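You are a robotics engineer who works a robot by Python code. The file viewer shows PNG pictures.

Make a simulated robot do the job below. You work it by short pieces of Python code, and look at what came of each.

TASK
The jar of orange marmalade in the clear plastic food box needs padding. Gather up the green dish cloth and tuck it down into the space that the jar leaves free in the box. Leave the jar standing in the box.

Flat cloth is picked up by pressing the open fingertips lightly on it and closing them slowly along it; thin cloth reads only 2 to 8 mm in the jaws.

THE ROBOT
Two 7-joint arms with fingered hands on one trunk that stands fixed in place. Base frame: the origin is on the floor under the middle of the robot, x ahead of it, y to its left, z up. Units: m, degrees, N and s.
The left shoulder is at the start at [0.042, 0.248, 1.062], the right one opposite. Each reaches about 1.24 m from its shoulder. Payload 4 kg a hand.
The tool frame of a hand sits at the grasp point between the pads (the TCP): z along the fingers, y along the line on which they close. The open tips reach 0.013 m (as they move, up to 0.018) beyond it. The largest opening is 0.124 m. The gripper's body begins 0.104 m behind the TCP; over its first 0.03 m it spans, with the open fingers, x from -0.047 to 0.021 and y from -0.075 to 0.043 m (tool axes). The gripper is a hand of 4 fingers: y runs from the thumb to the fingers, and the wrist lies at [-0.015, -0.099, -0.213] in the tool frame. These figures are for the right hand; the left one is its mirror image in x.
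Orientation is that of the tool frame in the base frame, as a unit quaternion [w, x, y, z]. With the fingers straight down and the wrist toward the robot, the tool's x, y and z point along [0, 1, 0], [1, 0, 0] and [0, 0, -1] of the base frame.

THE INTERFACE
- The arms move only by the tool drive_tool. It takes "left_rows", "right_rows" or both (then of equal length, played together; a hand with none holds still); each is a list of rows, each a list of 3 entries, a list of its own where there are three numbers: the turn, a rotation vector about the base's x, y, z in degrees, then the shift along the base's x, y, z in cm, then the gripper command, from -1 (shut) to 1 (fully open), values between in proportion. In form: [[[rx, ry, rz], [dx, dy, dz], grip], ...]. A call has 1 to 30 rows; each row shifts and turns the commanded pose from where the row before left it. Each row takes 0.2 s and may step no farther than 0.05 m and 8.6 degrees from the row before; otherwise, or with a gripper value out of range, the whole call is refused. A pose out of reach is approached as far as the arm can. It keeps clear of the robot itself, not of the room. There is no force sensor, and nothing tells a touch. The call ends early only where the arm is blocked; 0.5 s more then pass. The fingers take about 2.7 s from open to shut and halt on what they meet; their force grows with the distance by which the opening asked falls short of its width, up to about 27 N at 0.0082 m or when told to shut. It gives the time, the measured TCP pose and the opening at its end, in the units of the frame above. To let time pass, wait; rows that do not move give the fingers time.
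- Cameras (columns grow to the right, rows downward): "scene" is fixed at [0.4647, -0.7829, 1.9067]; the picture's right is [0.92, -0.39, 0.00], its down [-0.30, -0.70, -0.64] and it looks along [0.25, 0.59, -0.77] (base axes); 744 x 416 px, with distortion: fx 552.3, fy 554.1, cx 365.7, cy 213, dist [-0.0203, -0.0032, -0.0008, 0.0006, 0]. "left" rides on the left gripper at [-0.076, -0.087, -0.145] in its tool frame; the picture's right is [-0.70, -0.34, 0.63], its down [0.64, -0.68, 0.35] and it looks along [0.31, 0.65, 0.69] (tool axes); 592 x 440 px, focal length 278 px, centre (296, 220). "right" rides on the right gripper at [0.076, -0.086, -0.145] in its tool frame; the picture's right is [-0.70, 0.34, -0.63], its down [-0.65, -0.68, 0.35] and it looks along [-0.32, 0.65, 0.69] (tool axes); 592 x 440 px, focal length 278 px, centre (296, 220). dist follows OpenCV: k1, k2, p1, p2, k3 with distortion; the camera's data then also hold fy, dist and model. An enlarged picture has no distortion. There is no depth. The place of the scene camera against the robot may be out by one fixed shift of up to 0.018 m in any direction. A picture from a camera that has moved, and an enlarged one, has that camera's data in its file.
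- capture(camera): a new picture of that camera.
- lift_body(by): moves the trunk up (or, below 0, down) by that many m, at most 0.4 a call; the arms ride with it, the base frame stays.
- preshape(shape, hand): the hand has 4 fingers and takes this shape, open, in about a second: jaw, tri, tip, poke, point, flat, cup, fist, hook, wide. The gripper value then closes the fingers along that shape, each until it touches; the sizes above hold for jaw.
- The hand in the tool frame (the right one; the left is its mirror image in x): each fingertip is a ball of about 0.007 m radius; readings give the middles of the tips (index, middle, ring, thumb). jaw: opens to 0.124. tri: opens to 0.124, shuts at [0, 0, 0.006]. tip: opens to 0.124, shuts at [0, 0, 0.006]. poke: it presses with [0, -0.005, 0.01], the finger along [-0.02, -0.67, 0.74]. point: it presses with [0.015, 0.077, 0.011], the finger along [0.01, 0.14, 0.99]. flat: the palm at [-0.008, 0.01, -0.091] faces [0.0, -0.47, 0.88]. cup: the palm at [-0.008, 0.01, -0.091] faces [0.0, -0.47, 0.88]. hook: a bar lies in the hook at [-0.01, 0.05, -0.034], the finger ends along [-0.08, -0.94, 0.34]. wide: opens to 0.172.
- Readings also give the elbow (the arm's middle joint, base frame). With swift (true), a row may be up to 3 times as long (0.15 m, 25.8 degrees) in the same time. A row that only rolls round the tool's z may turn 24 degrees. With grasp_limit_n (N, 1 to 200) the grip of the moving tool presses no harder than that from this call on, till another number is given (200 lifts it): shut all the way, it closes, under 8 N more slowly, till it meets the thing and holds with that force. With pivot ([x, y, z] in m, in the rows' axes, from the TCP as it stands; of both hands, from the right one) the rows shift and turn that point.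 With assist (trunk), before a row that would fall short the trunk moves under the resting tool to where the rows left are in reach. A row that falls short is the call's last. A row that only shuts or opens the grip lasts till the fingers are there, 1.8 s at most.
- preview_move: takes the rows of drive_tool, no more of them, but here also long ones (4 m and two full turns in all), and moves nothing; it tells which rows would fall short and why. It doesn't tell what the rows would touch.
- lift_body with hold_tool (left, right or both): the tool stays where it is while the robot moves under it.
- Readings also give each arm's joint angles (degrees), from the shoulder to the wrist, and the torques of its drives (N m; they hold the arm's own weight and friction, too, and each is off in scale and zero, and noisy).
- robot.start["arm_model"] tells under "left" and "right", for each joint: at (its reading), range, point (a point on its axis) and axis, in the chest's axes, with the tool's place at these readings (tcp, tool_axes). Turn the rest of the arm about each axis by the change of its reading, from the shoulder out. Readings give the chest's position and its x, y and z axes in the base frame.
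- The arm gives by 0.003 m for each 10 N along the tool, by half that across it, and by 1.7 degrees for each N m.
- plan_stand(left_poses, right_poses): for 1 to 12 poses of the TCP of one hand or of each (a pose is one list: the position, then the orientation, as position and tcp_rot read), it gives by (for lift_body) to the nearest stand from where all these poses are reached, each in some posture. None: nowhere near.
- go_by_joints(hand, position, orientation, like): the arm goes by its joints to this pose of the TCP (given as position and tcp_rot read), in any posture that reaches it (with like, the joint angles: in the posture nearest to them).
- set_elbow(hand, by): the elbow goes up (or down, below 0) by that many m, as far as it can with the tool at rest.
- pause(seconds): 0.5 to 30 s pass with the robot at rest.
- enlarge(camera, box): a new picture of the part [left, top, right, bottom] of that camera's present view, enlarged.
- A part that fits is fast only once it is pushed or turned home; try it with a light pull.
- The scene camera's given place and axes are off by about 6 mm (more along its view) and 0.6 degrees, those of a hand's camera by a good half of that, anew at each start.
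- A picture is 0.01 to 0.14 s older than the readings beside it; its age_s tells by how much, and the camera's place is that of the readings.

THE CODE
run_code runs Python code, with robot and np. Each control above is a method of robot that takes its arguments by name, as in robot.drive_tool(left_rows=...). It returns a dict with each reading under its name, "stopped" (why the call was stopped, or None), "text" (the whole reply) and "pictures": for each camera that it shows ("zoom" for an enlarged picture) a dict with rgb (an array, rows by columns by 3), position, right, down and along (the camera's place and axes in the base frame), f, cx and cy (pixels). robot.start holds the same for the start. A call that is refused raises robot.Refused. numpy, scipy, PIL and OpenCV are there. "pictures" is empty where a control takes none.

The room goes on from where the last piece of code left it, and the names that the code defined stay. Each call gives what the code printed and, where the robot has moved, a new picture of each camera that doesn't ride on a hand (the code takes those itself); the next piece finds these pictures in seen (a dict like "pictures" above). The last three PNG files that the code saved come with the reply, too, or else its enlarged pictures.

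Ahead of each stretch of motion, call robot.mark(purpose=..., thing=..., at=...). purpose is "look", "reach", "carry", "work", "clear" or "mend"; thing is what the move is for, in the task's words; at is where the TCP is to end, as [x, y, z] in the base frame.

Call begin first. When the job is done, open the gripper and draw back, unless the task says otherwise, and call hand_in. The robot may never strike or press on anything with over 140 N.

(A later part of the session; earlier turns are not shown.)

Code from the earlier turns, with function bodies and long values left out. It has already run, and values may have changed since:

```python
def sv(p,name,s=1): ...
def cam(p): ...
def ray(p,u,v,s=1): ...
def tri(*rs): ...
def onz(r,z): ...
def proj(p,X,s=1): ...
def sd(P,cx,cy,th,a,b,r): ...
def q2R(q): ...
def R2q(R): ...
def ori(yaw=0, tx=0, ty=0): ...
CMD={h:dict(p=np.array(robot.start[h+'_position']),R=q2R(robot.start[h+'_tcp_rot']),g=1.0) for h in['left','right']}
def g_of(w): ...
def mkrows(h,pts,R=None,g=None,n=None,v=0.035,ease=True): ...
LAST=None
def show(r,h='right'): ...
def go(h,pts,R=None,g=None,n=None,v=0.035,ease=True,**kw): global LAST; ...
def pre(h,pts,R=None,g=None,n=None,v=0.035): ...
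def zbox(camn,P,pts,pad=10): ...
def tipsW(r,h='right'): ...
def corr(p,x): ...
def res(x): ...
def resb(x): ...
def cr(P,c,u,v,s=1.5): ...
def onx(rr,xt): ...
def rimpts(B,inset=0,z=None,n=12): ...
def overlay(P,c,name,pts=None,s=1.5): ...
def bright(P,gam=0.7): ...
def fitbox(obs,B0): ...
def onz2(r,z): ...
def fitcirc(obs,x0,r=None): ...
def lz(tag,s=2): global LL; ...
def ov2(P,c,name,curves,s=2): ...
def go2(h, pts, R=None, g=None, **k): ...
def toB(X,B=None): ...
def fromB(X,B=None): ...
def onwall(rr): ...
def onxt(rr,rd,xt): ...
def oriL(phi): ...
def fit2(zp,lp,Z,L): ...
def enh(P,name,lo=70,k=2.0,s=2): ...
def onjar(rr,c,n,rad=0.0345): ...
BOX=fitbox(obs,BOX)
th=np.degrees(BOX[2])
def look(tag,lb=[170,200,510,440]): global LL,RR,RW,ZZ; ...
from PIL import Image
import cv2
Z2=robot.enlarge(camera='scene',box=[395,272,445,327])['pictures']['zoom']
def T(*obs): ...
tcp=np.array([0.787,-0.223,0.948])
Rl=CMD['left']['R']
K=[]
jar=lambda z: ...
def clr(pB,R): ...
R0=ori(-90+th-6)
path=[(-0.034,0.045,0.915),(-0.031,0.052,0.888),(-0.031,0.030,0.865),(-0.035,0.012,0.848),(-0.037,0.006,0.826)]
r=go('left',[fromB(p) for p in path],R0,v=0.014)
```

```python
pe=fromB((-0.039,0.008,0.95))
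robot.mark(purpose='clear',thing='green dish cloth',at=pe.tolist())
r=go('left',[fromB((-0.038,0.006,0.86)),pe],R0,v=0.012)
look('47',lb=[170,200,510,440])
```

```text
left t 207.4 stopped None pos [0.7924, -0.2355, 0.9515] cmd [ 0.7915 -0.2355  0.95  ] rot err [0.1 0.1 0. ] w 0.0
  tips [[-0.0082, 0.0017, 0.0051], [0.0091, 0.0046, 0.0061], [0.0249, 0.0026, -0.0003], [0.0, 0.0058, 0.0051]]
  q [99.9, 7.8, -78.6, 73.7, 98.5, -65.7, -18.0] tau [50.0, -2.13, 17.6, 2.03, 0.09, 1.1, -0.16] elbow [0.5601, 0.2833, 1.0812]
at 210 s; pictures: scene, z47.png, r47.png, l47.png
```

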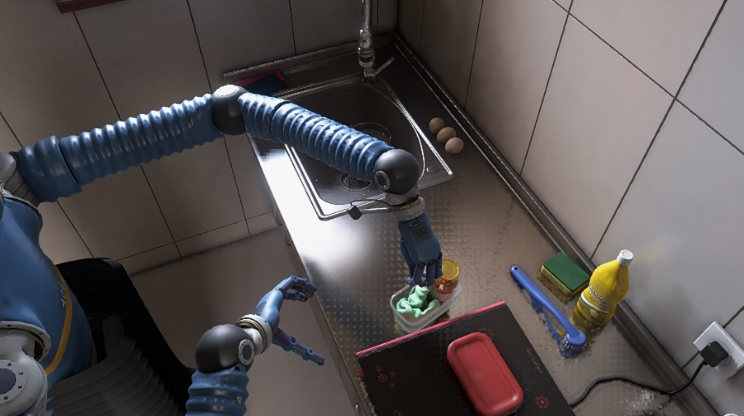

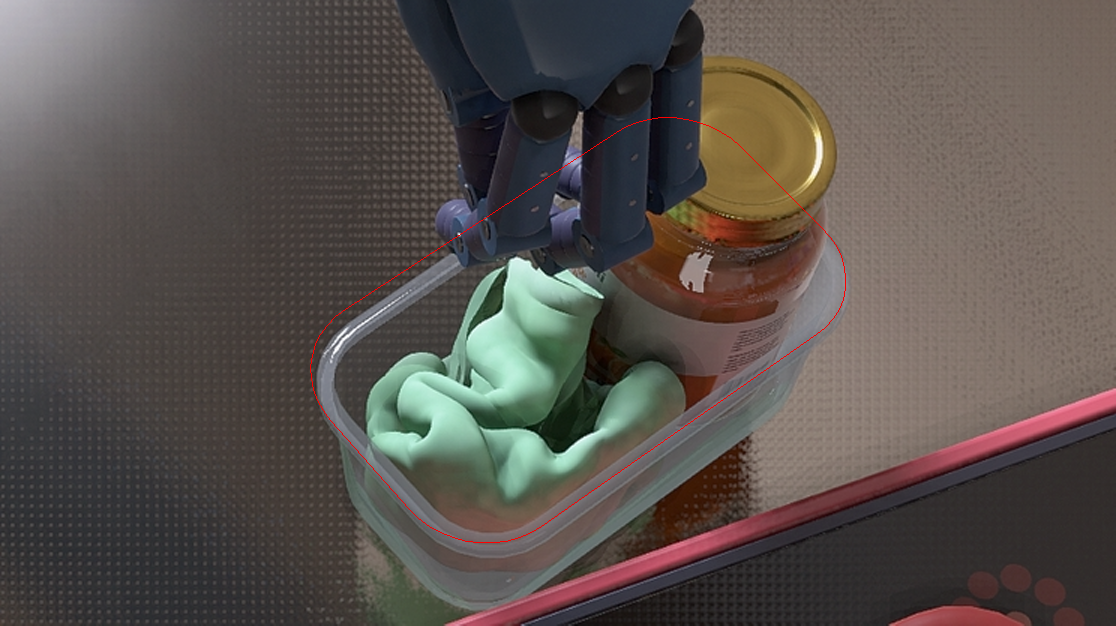

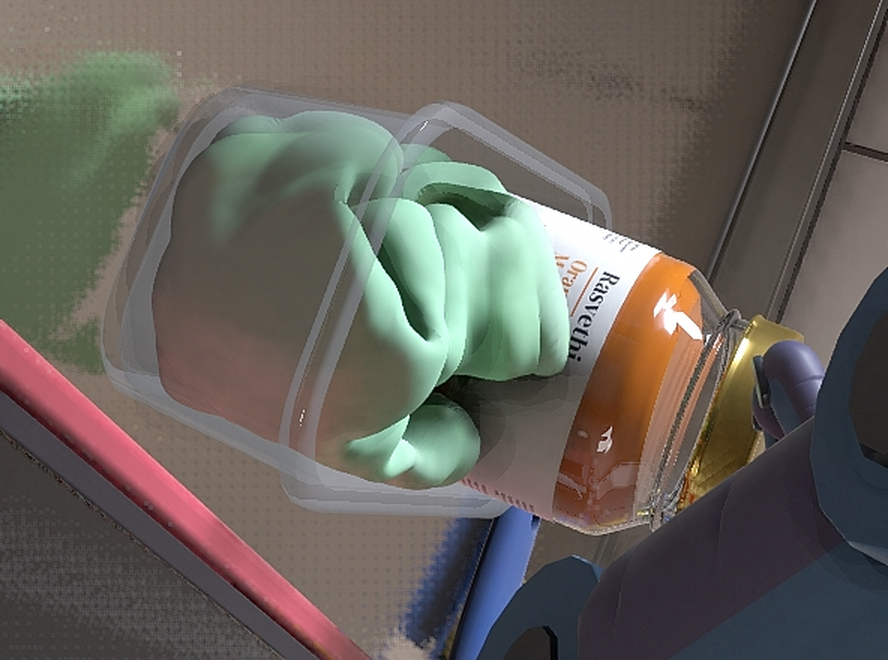

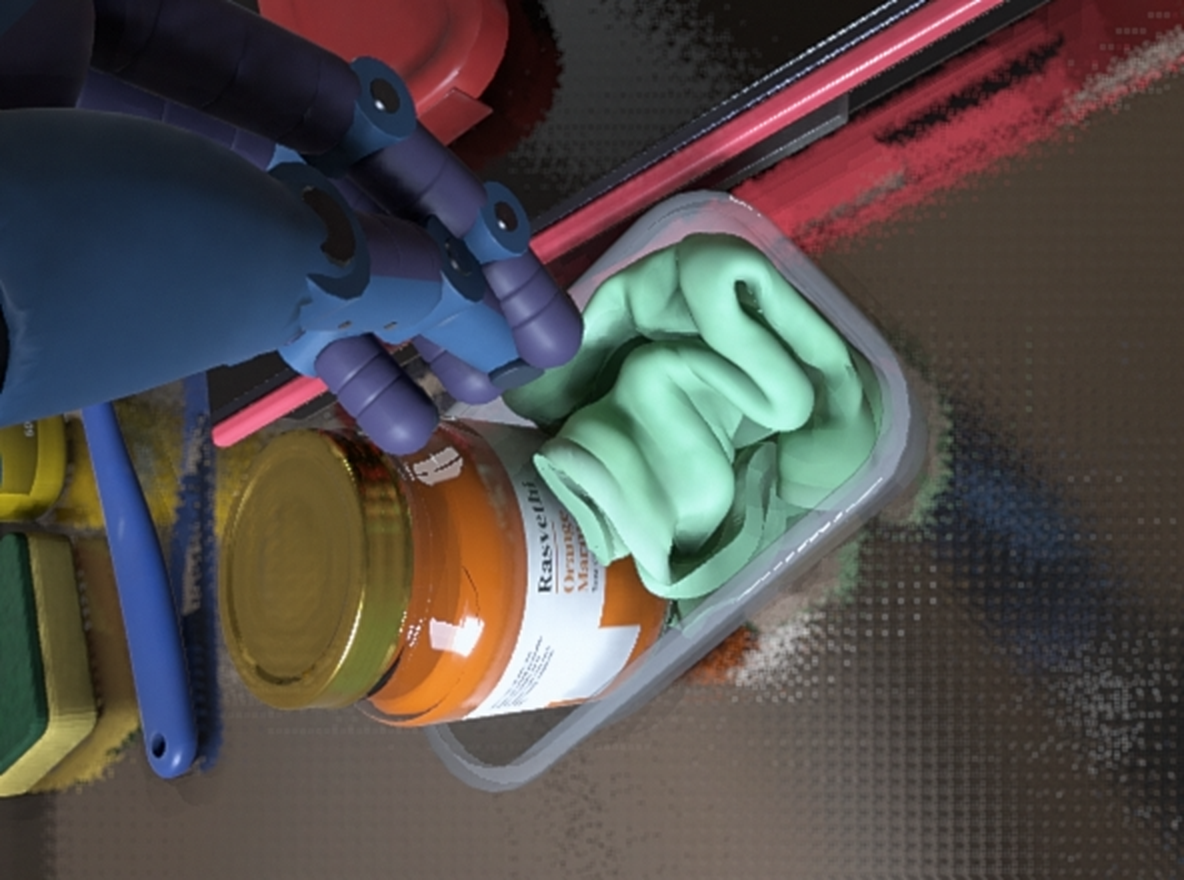

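```python
L2=robot.enlarge(camera='left',box=[310,258,440,376])['pictures']['zoom']; sv(L2,'l48.png',2)
R2=robot.enlarge(camera='right',box=[195,262,275,330])['pictures']['zoom']; sv(bright(R2,0.8),'r48.png',2)
Z2=robot.enlarge(camera='scene',box=[395,272,445,327])['pictures']['zoom']; sv(bright(Z2,0.85),'z48.png',2)
```

```text
at 215 s; pictures: l48.png, r48.png, z48.png
```

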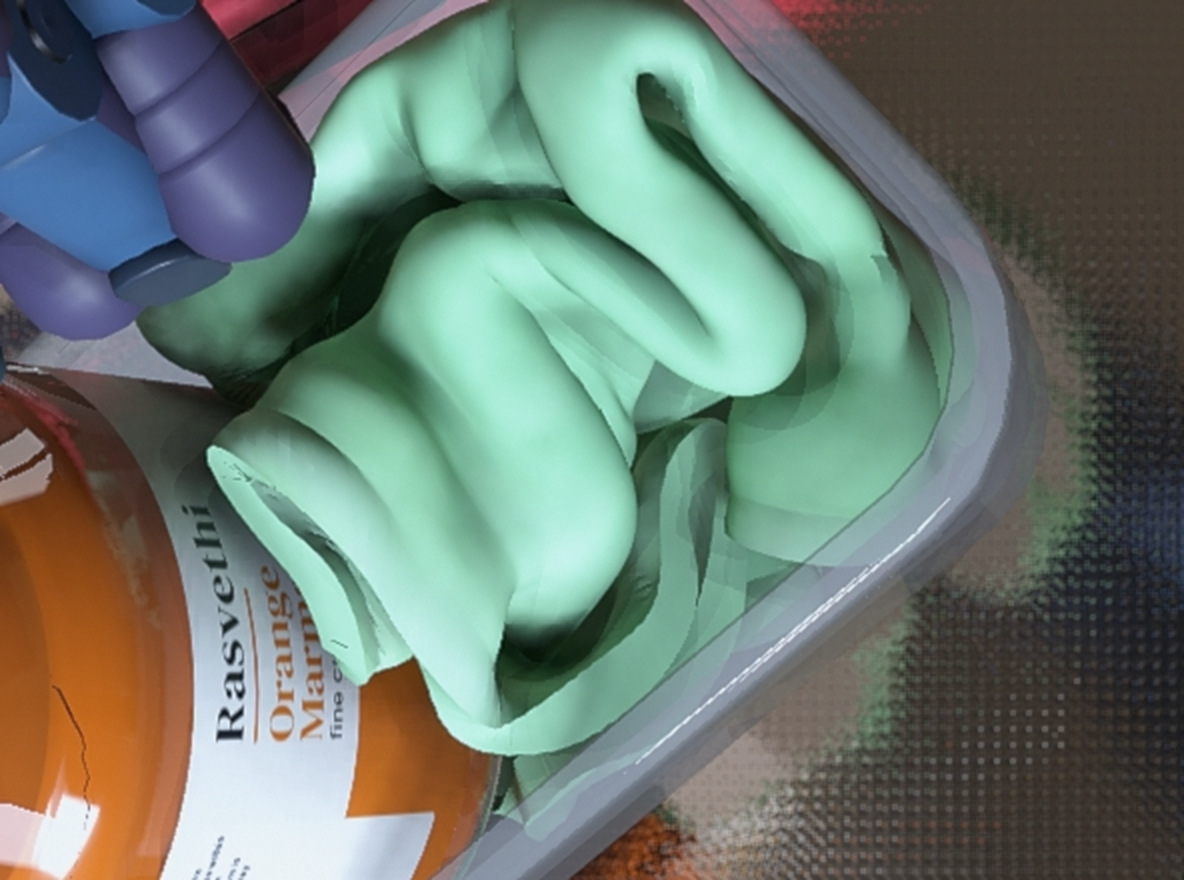

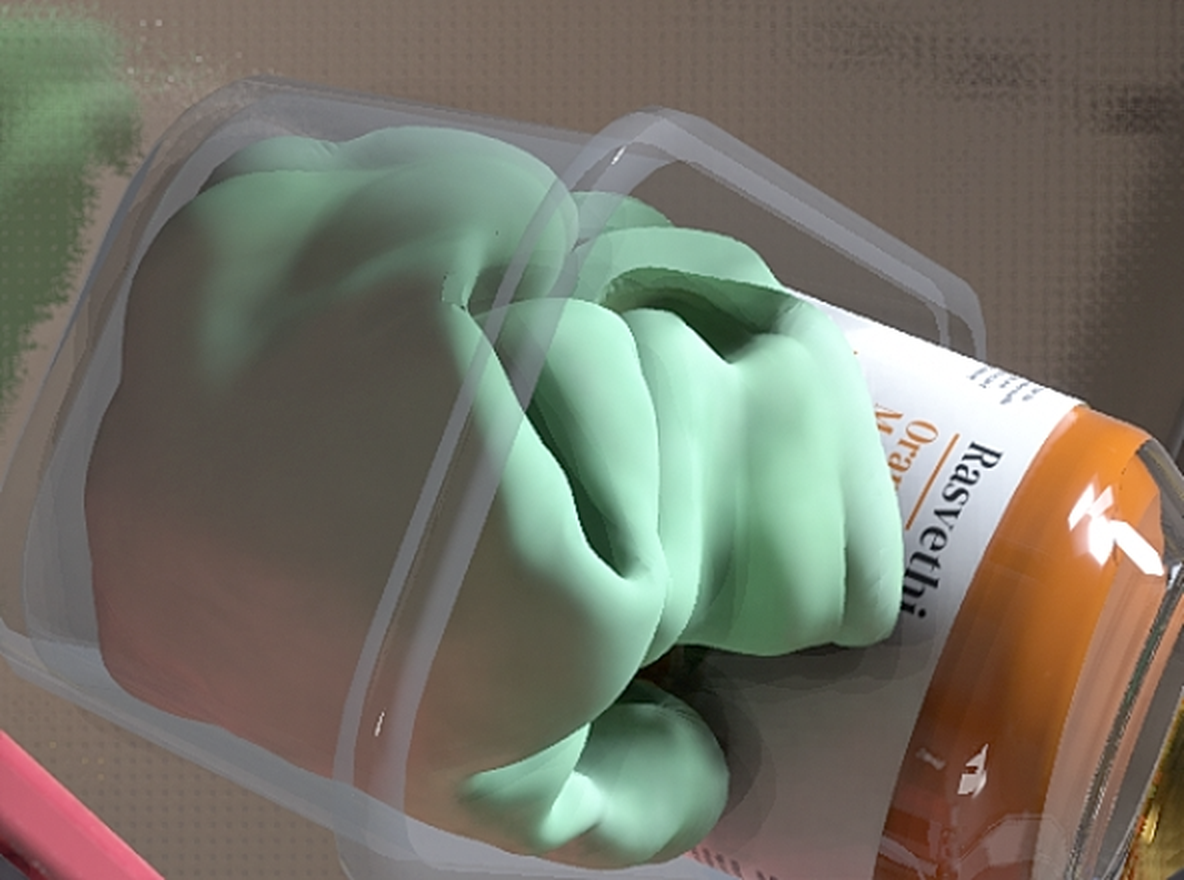

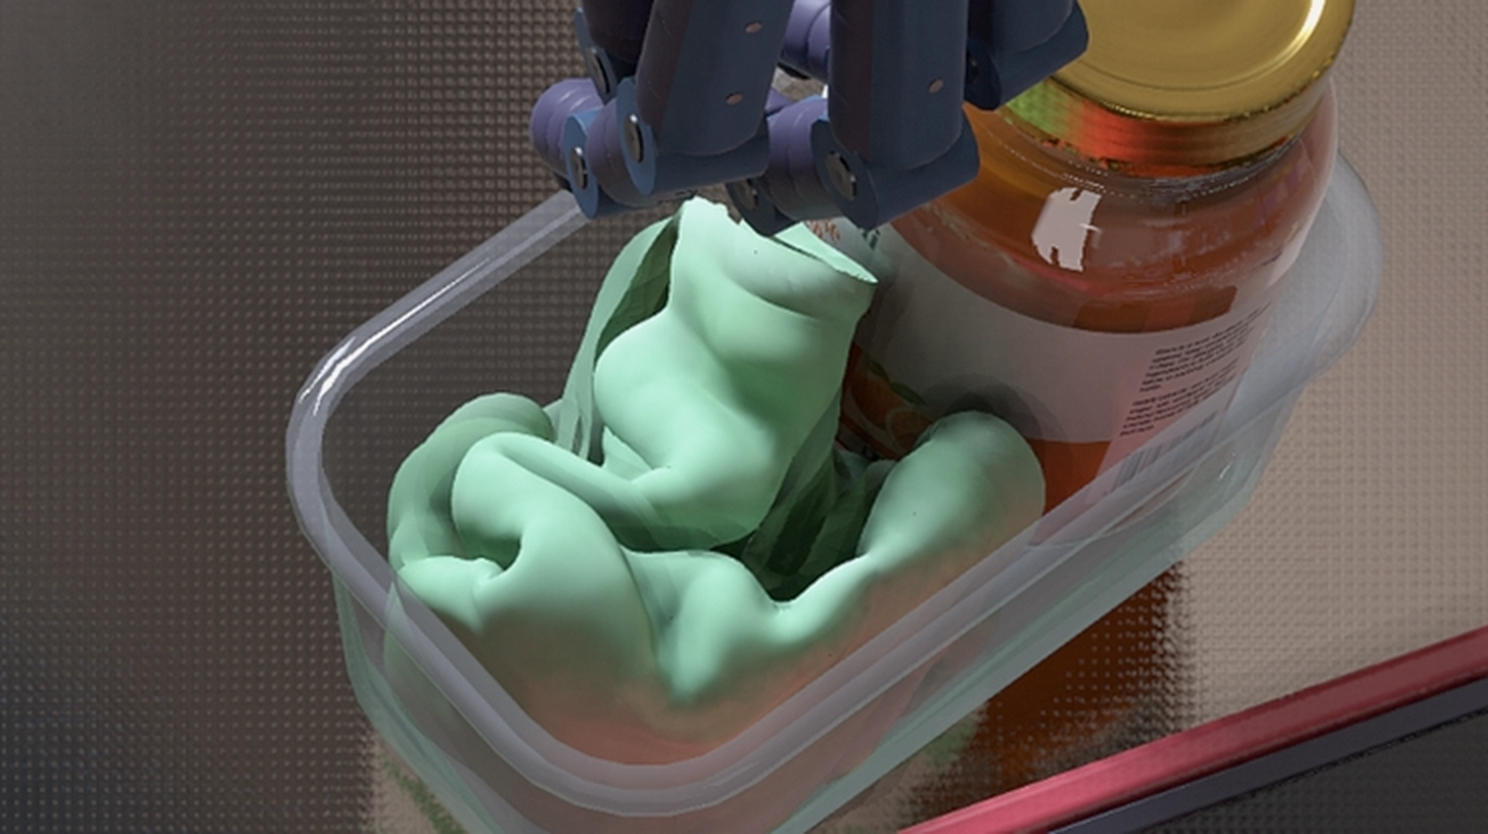

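```python
BOX=fitbox([(Z2,'s',[(287,450,2),(325,350,2),(450,265,2),(540,203,2),(1381,240,2),(1345,160,2)]),(L2,'l',[(1015,340,2),(940,185,2),(800,30,2),(1000,470,2)]),(R2,'r',[(660,108,2),(600,135,2),(850,208,2),(420,470,2),(337,740,2)])],BOX); th=np.degrees(BOX[2])
T(('l',210,455),('r',895,625),('s',876,280))
T(('l',492,725),('r',800,297),('s',690,200))
T(('l',645,75),('r',628,577),('s',515,555))
T(('l',515,592),('r',732,362),('s',672,300))
T(('l',880,258),('r',460,305),('s',398,572))
T(('r',728,790),('s',985,415))
T(('r',548,845),('s',685,695))
T(('l',228,735),('r',995,450))
Z3=robot.enlarge(camera='scene',box=[380,250,475,335])['pictures']['zoom']
ov2(bright(Z2,0.85),'s','z48o.png',[rimpts(BOX)],2)
```

```text
box [ 0.8296 -0.2382  0.243 ] 13.9 0.0046
[ 0.0014 -0.0023  0.883 ] [0.0012, 0.0025, 0.0026]
[-5.000e-04  3.310e-02  8.583e-01] [0.0012, 0.001, 0.0013]
[-0.0656 -0.0043  0.8747] [0.0011, 0.0007, 0.0008]
[-0.0117  0.0228  0.8565] [0.0006, 0.0009, 0.001]
[-0.0676  0.017   0.8449] [0.0011, 0.0012, 0.0015]
[ 0.006  -0.0254  0.8691] [0.0004, 0.0004]
[-0.0594 -0.0343  0.8739] [0.0019, 0.0019]
[0.0138 0.0242 0.8857] [0.0003, 0.0003]
at 217 s; pictures: z48o.png
```

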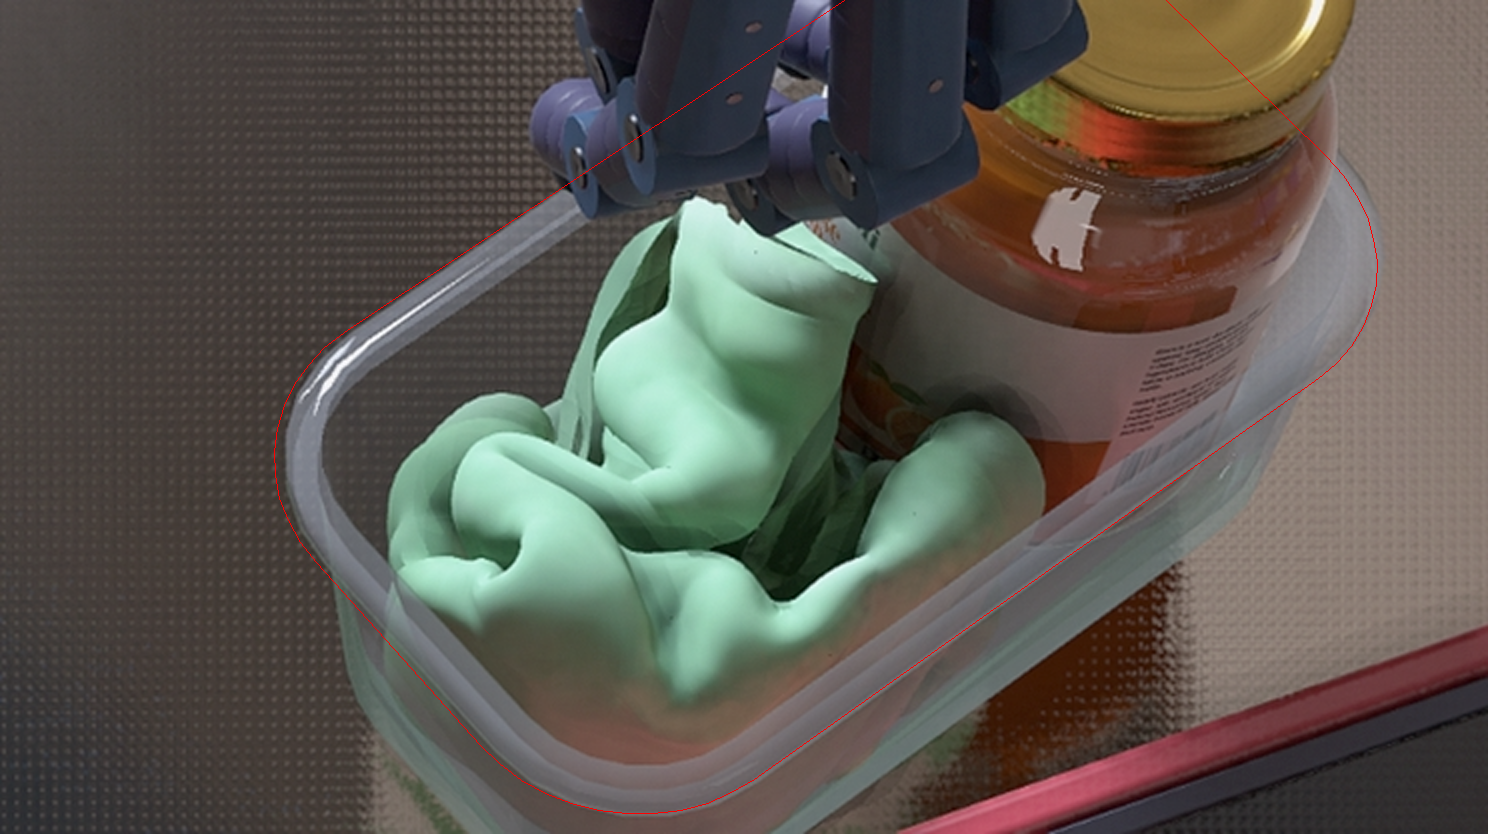

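```python
pe=[0.70,0.0,1.06]
pts=[[0.775,-0.205,0.99],pe]
Re=ori(-55)
rows,_=mkrows('left',pts,Re,None,None,0.035)
pv=robot.preview_move(left_rows=rows); print(pv['text'][:400])
robot.mark(purpose='clear',thing='green dish cloth',at=pe)
r=go2('left',pts,Re,1.0,n=14)
print(r['left_width'],r['right_width'] if 'right_width' in r else None)
ZZ=robot.enlarge(camera='scene',box=[375,250,470,335])['pictures']['zoom']; sv(bright(ZZ,0.85),'z49.png',2)
RR=robot.enlarge(camera='right',box=[180,255,300,355])['pictures']['zoom'];sv(bright(RR,0.8),'r49.png',2)
```

```text
every row is in reach
left fingertips at the last pose, as now bent (base frame): [[0.694, -0.006, 1.057], [0.71, 0.002, 1.056], [0.722, 0.012, 1.062], [0.703, -0.004, 1.057]]
left t 222.7 stopped None pos [0.6989, -0.0009, 1.0634] cmd [0.7  0.   1.06] rot err [-0.   0.1 -0.1] w 0.1222
  tips [[-0.0079, 0.0693, 0.0045], [0.009, 0.0692, 0.0051], [0.0254, 0.0696, 0.0007], [-0.0005, -0.069, 0.0009]]
  q [109.4, 35.7, -78.5, 105.5, 92.3, -68.8, 17.9] tau [42.08, -3.67, 18.69, -2.83, -0.3, 0.94, -0.2] elbow [0.4733, 0.5222, 1.1508]
0.1222 0.1164
at 225 s; pictures: scene, z49.png, r49.png
```

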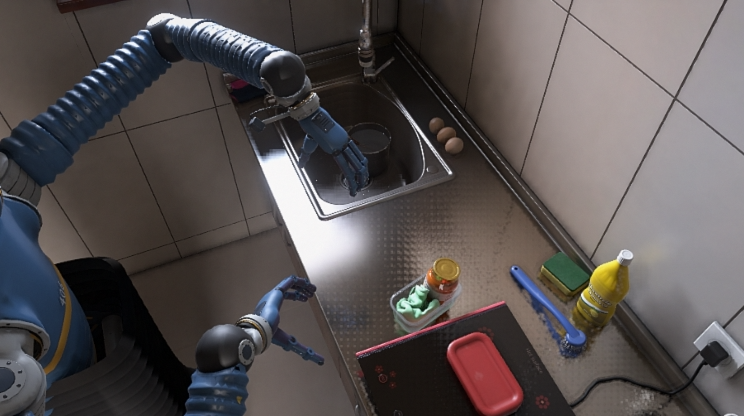

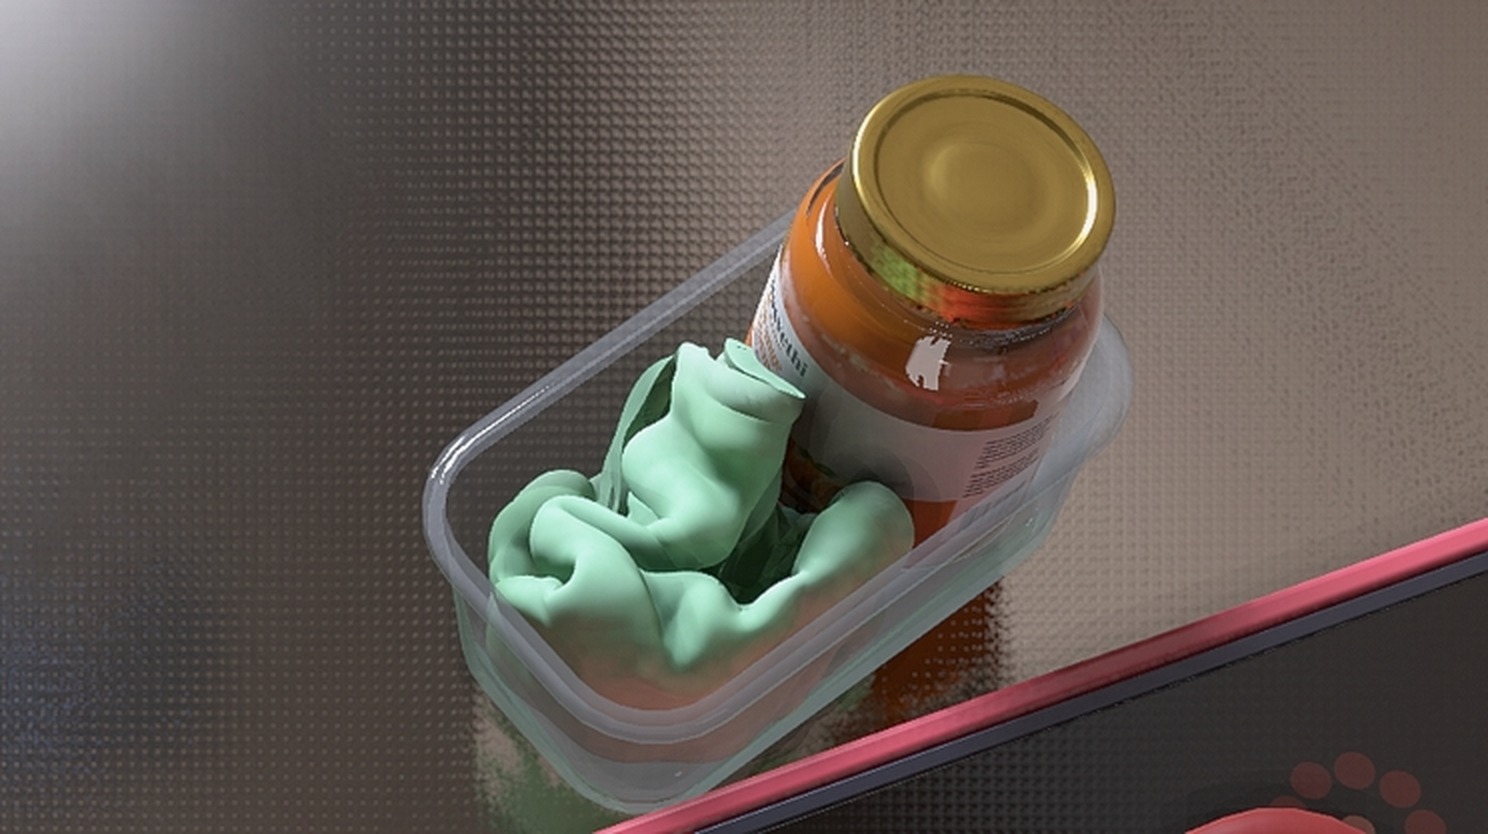

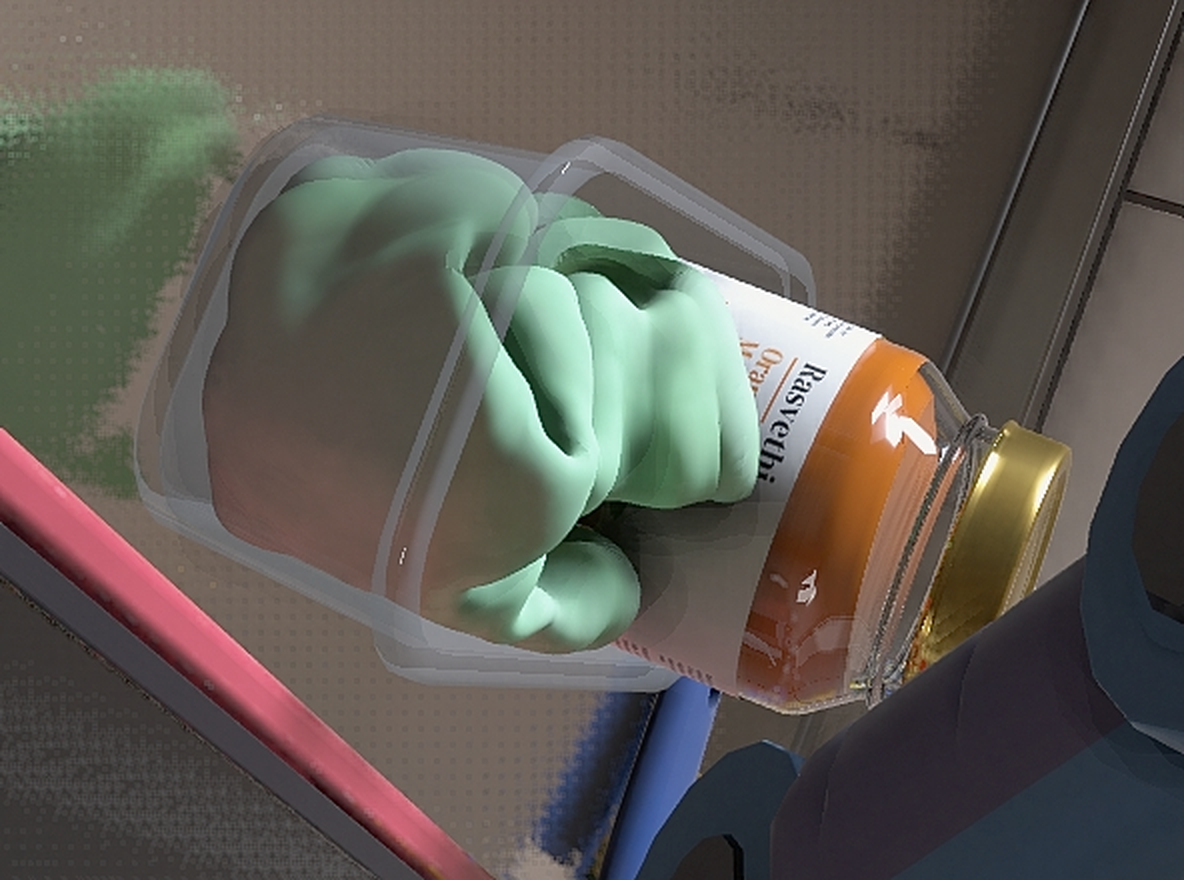

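```python
A=robot.start['pictures']['scene']['rgb']; B=seen['scene']['rgb']
W=np.vstack([A,B])[:, 280:744]
Image.fromarray(cv2.resize(np.ascontiguousarray(W),None,fx=1.6,fy=1.6,interpolation=cv2.INTER_CUBIC)).save('final_cmp.png')
print('box shift',np.hypot(BOX[0]-0.820,BOX[1]+0.221).round(3),'yaw',round(th,1))
o,d=cr(ZZ,'s',983,184,2); X=o+d*(0.925-o[2])/d[2]; print('lid',X.round(3),np.hypot(X[0]-0.857,X[1]+0.220).round(3))
```

```text
box shift 0.02 yaw 13.9
lid [ 0.878 -0.232  0.925] 0.024
at 225 s; pictures: final_cmp.png
```

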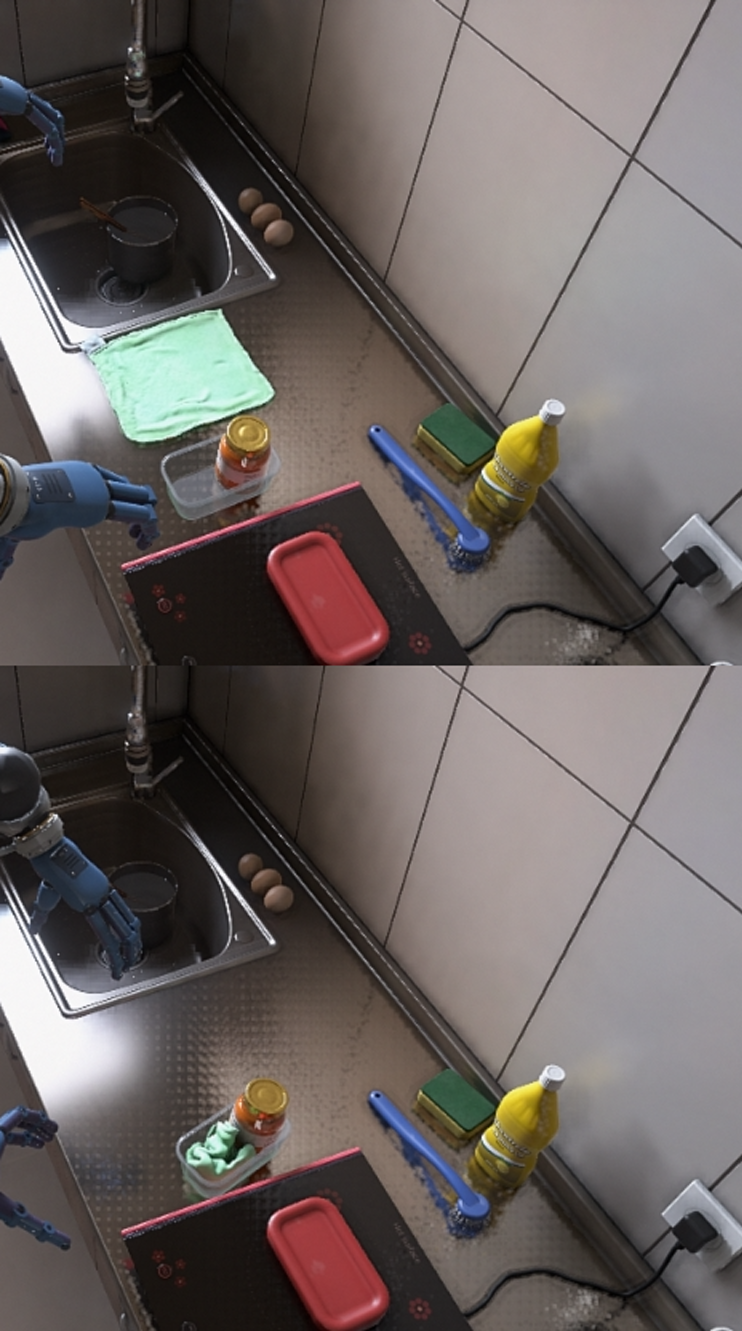

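Request:
hand_in()

```text
Handed in.
```

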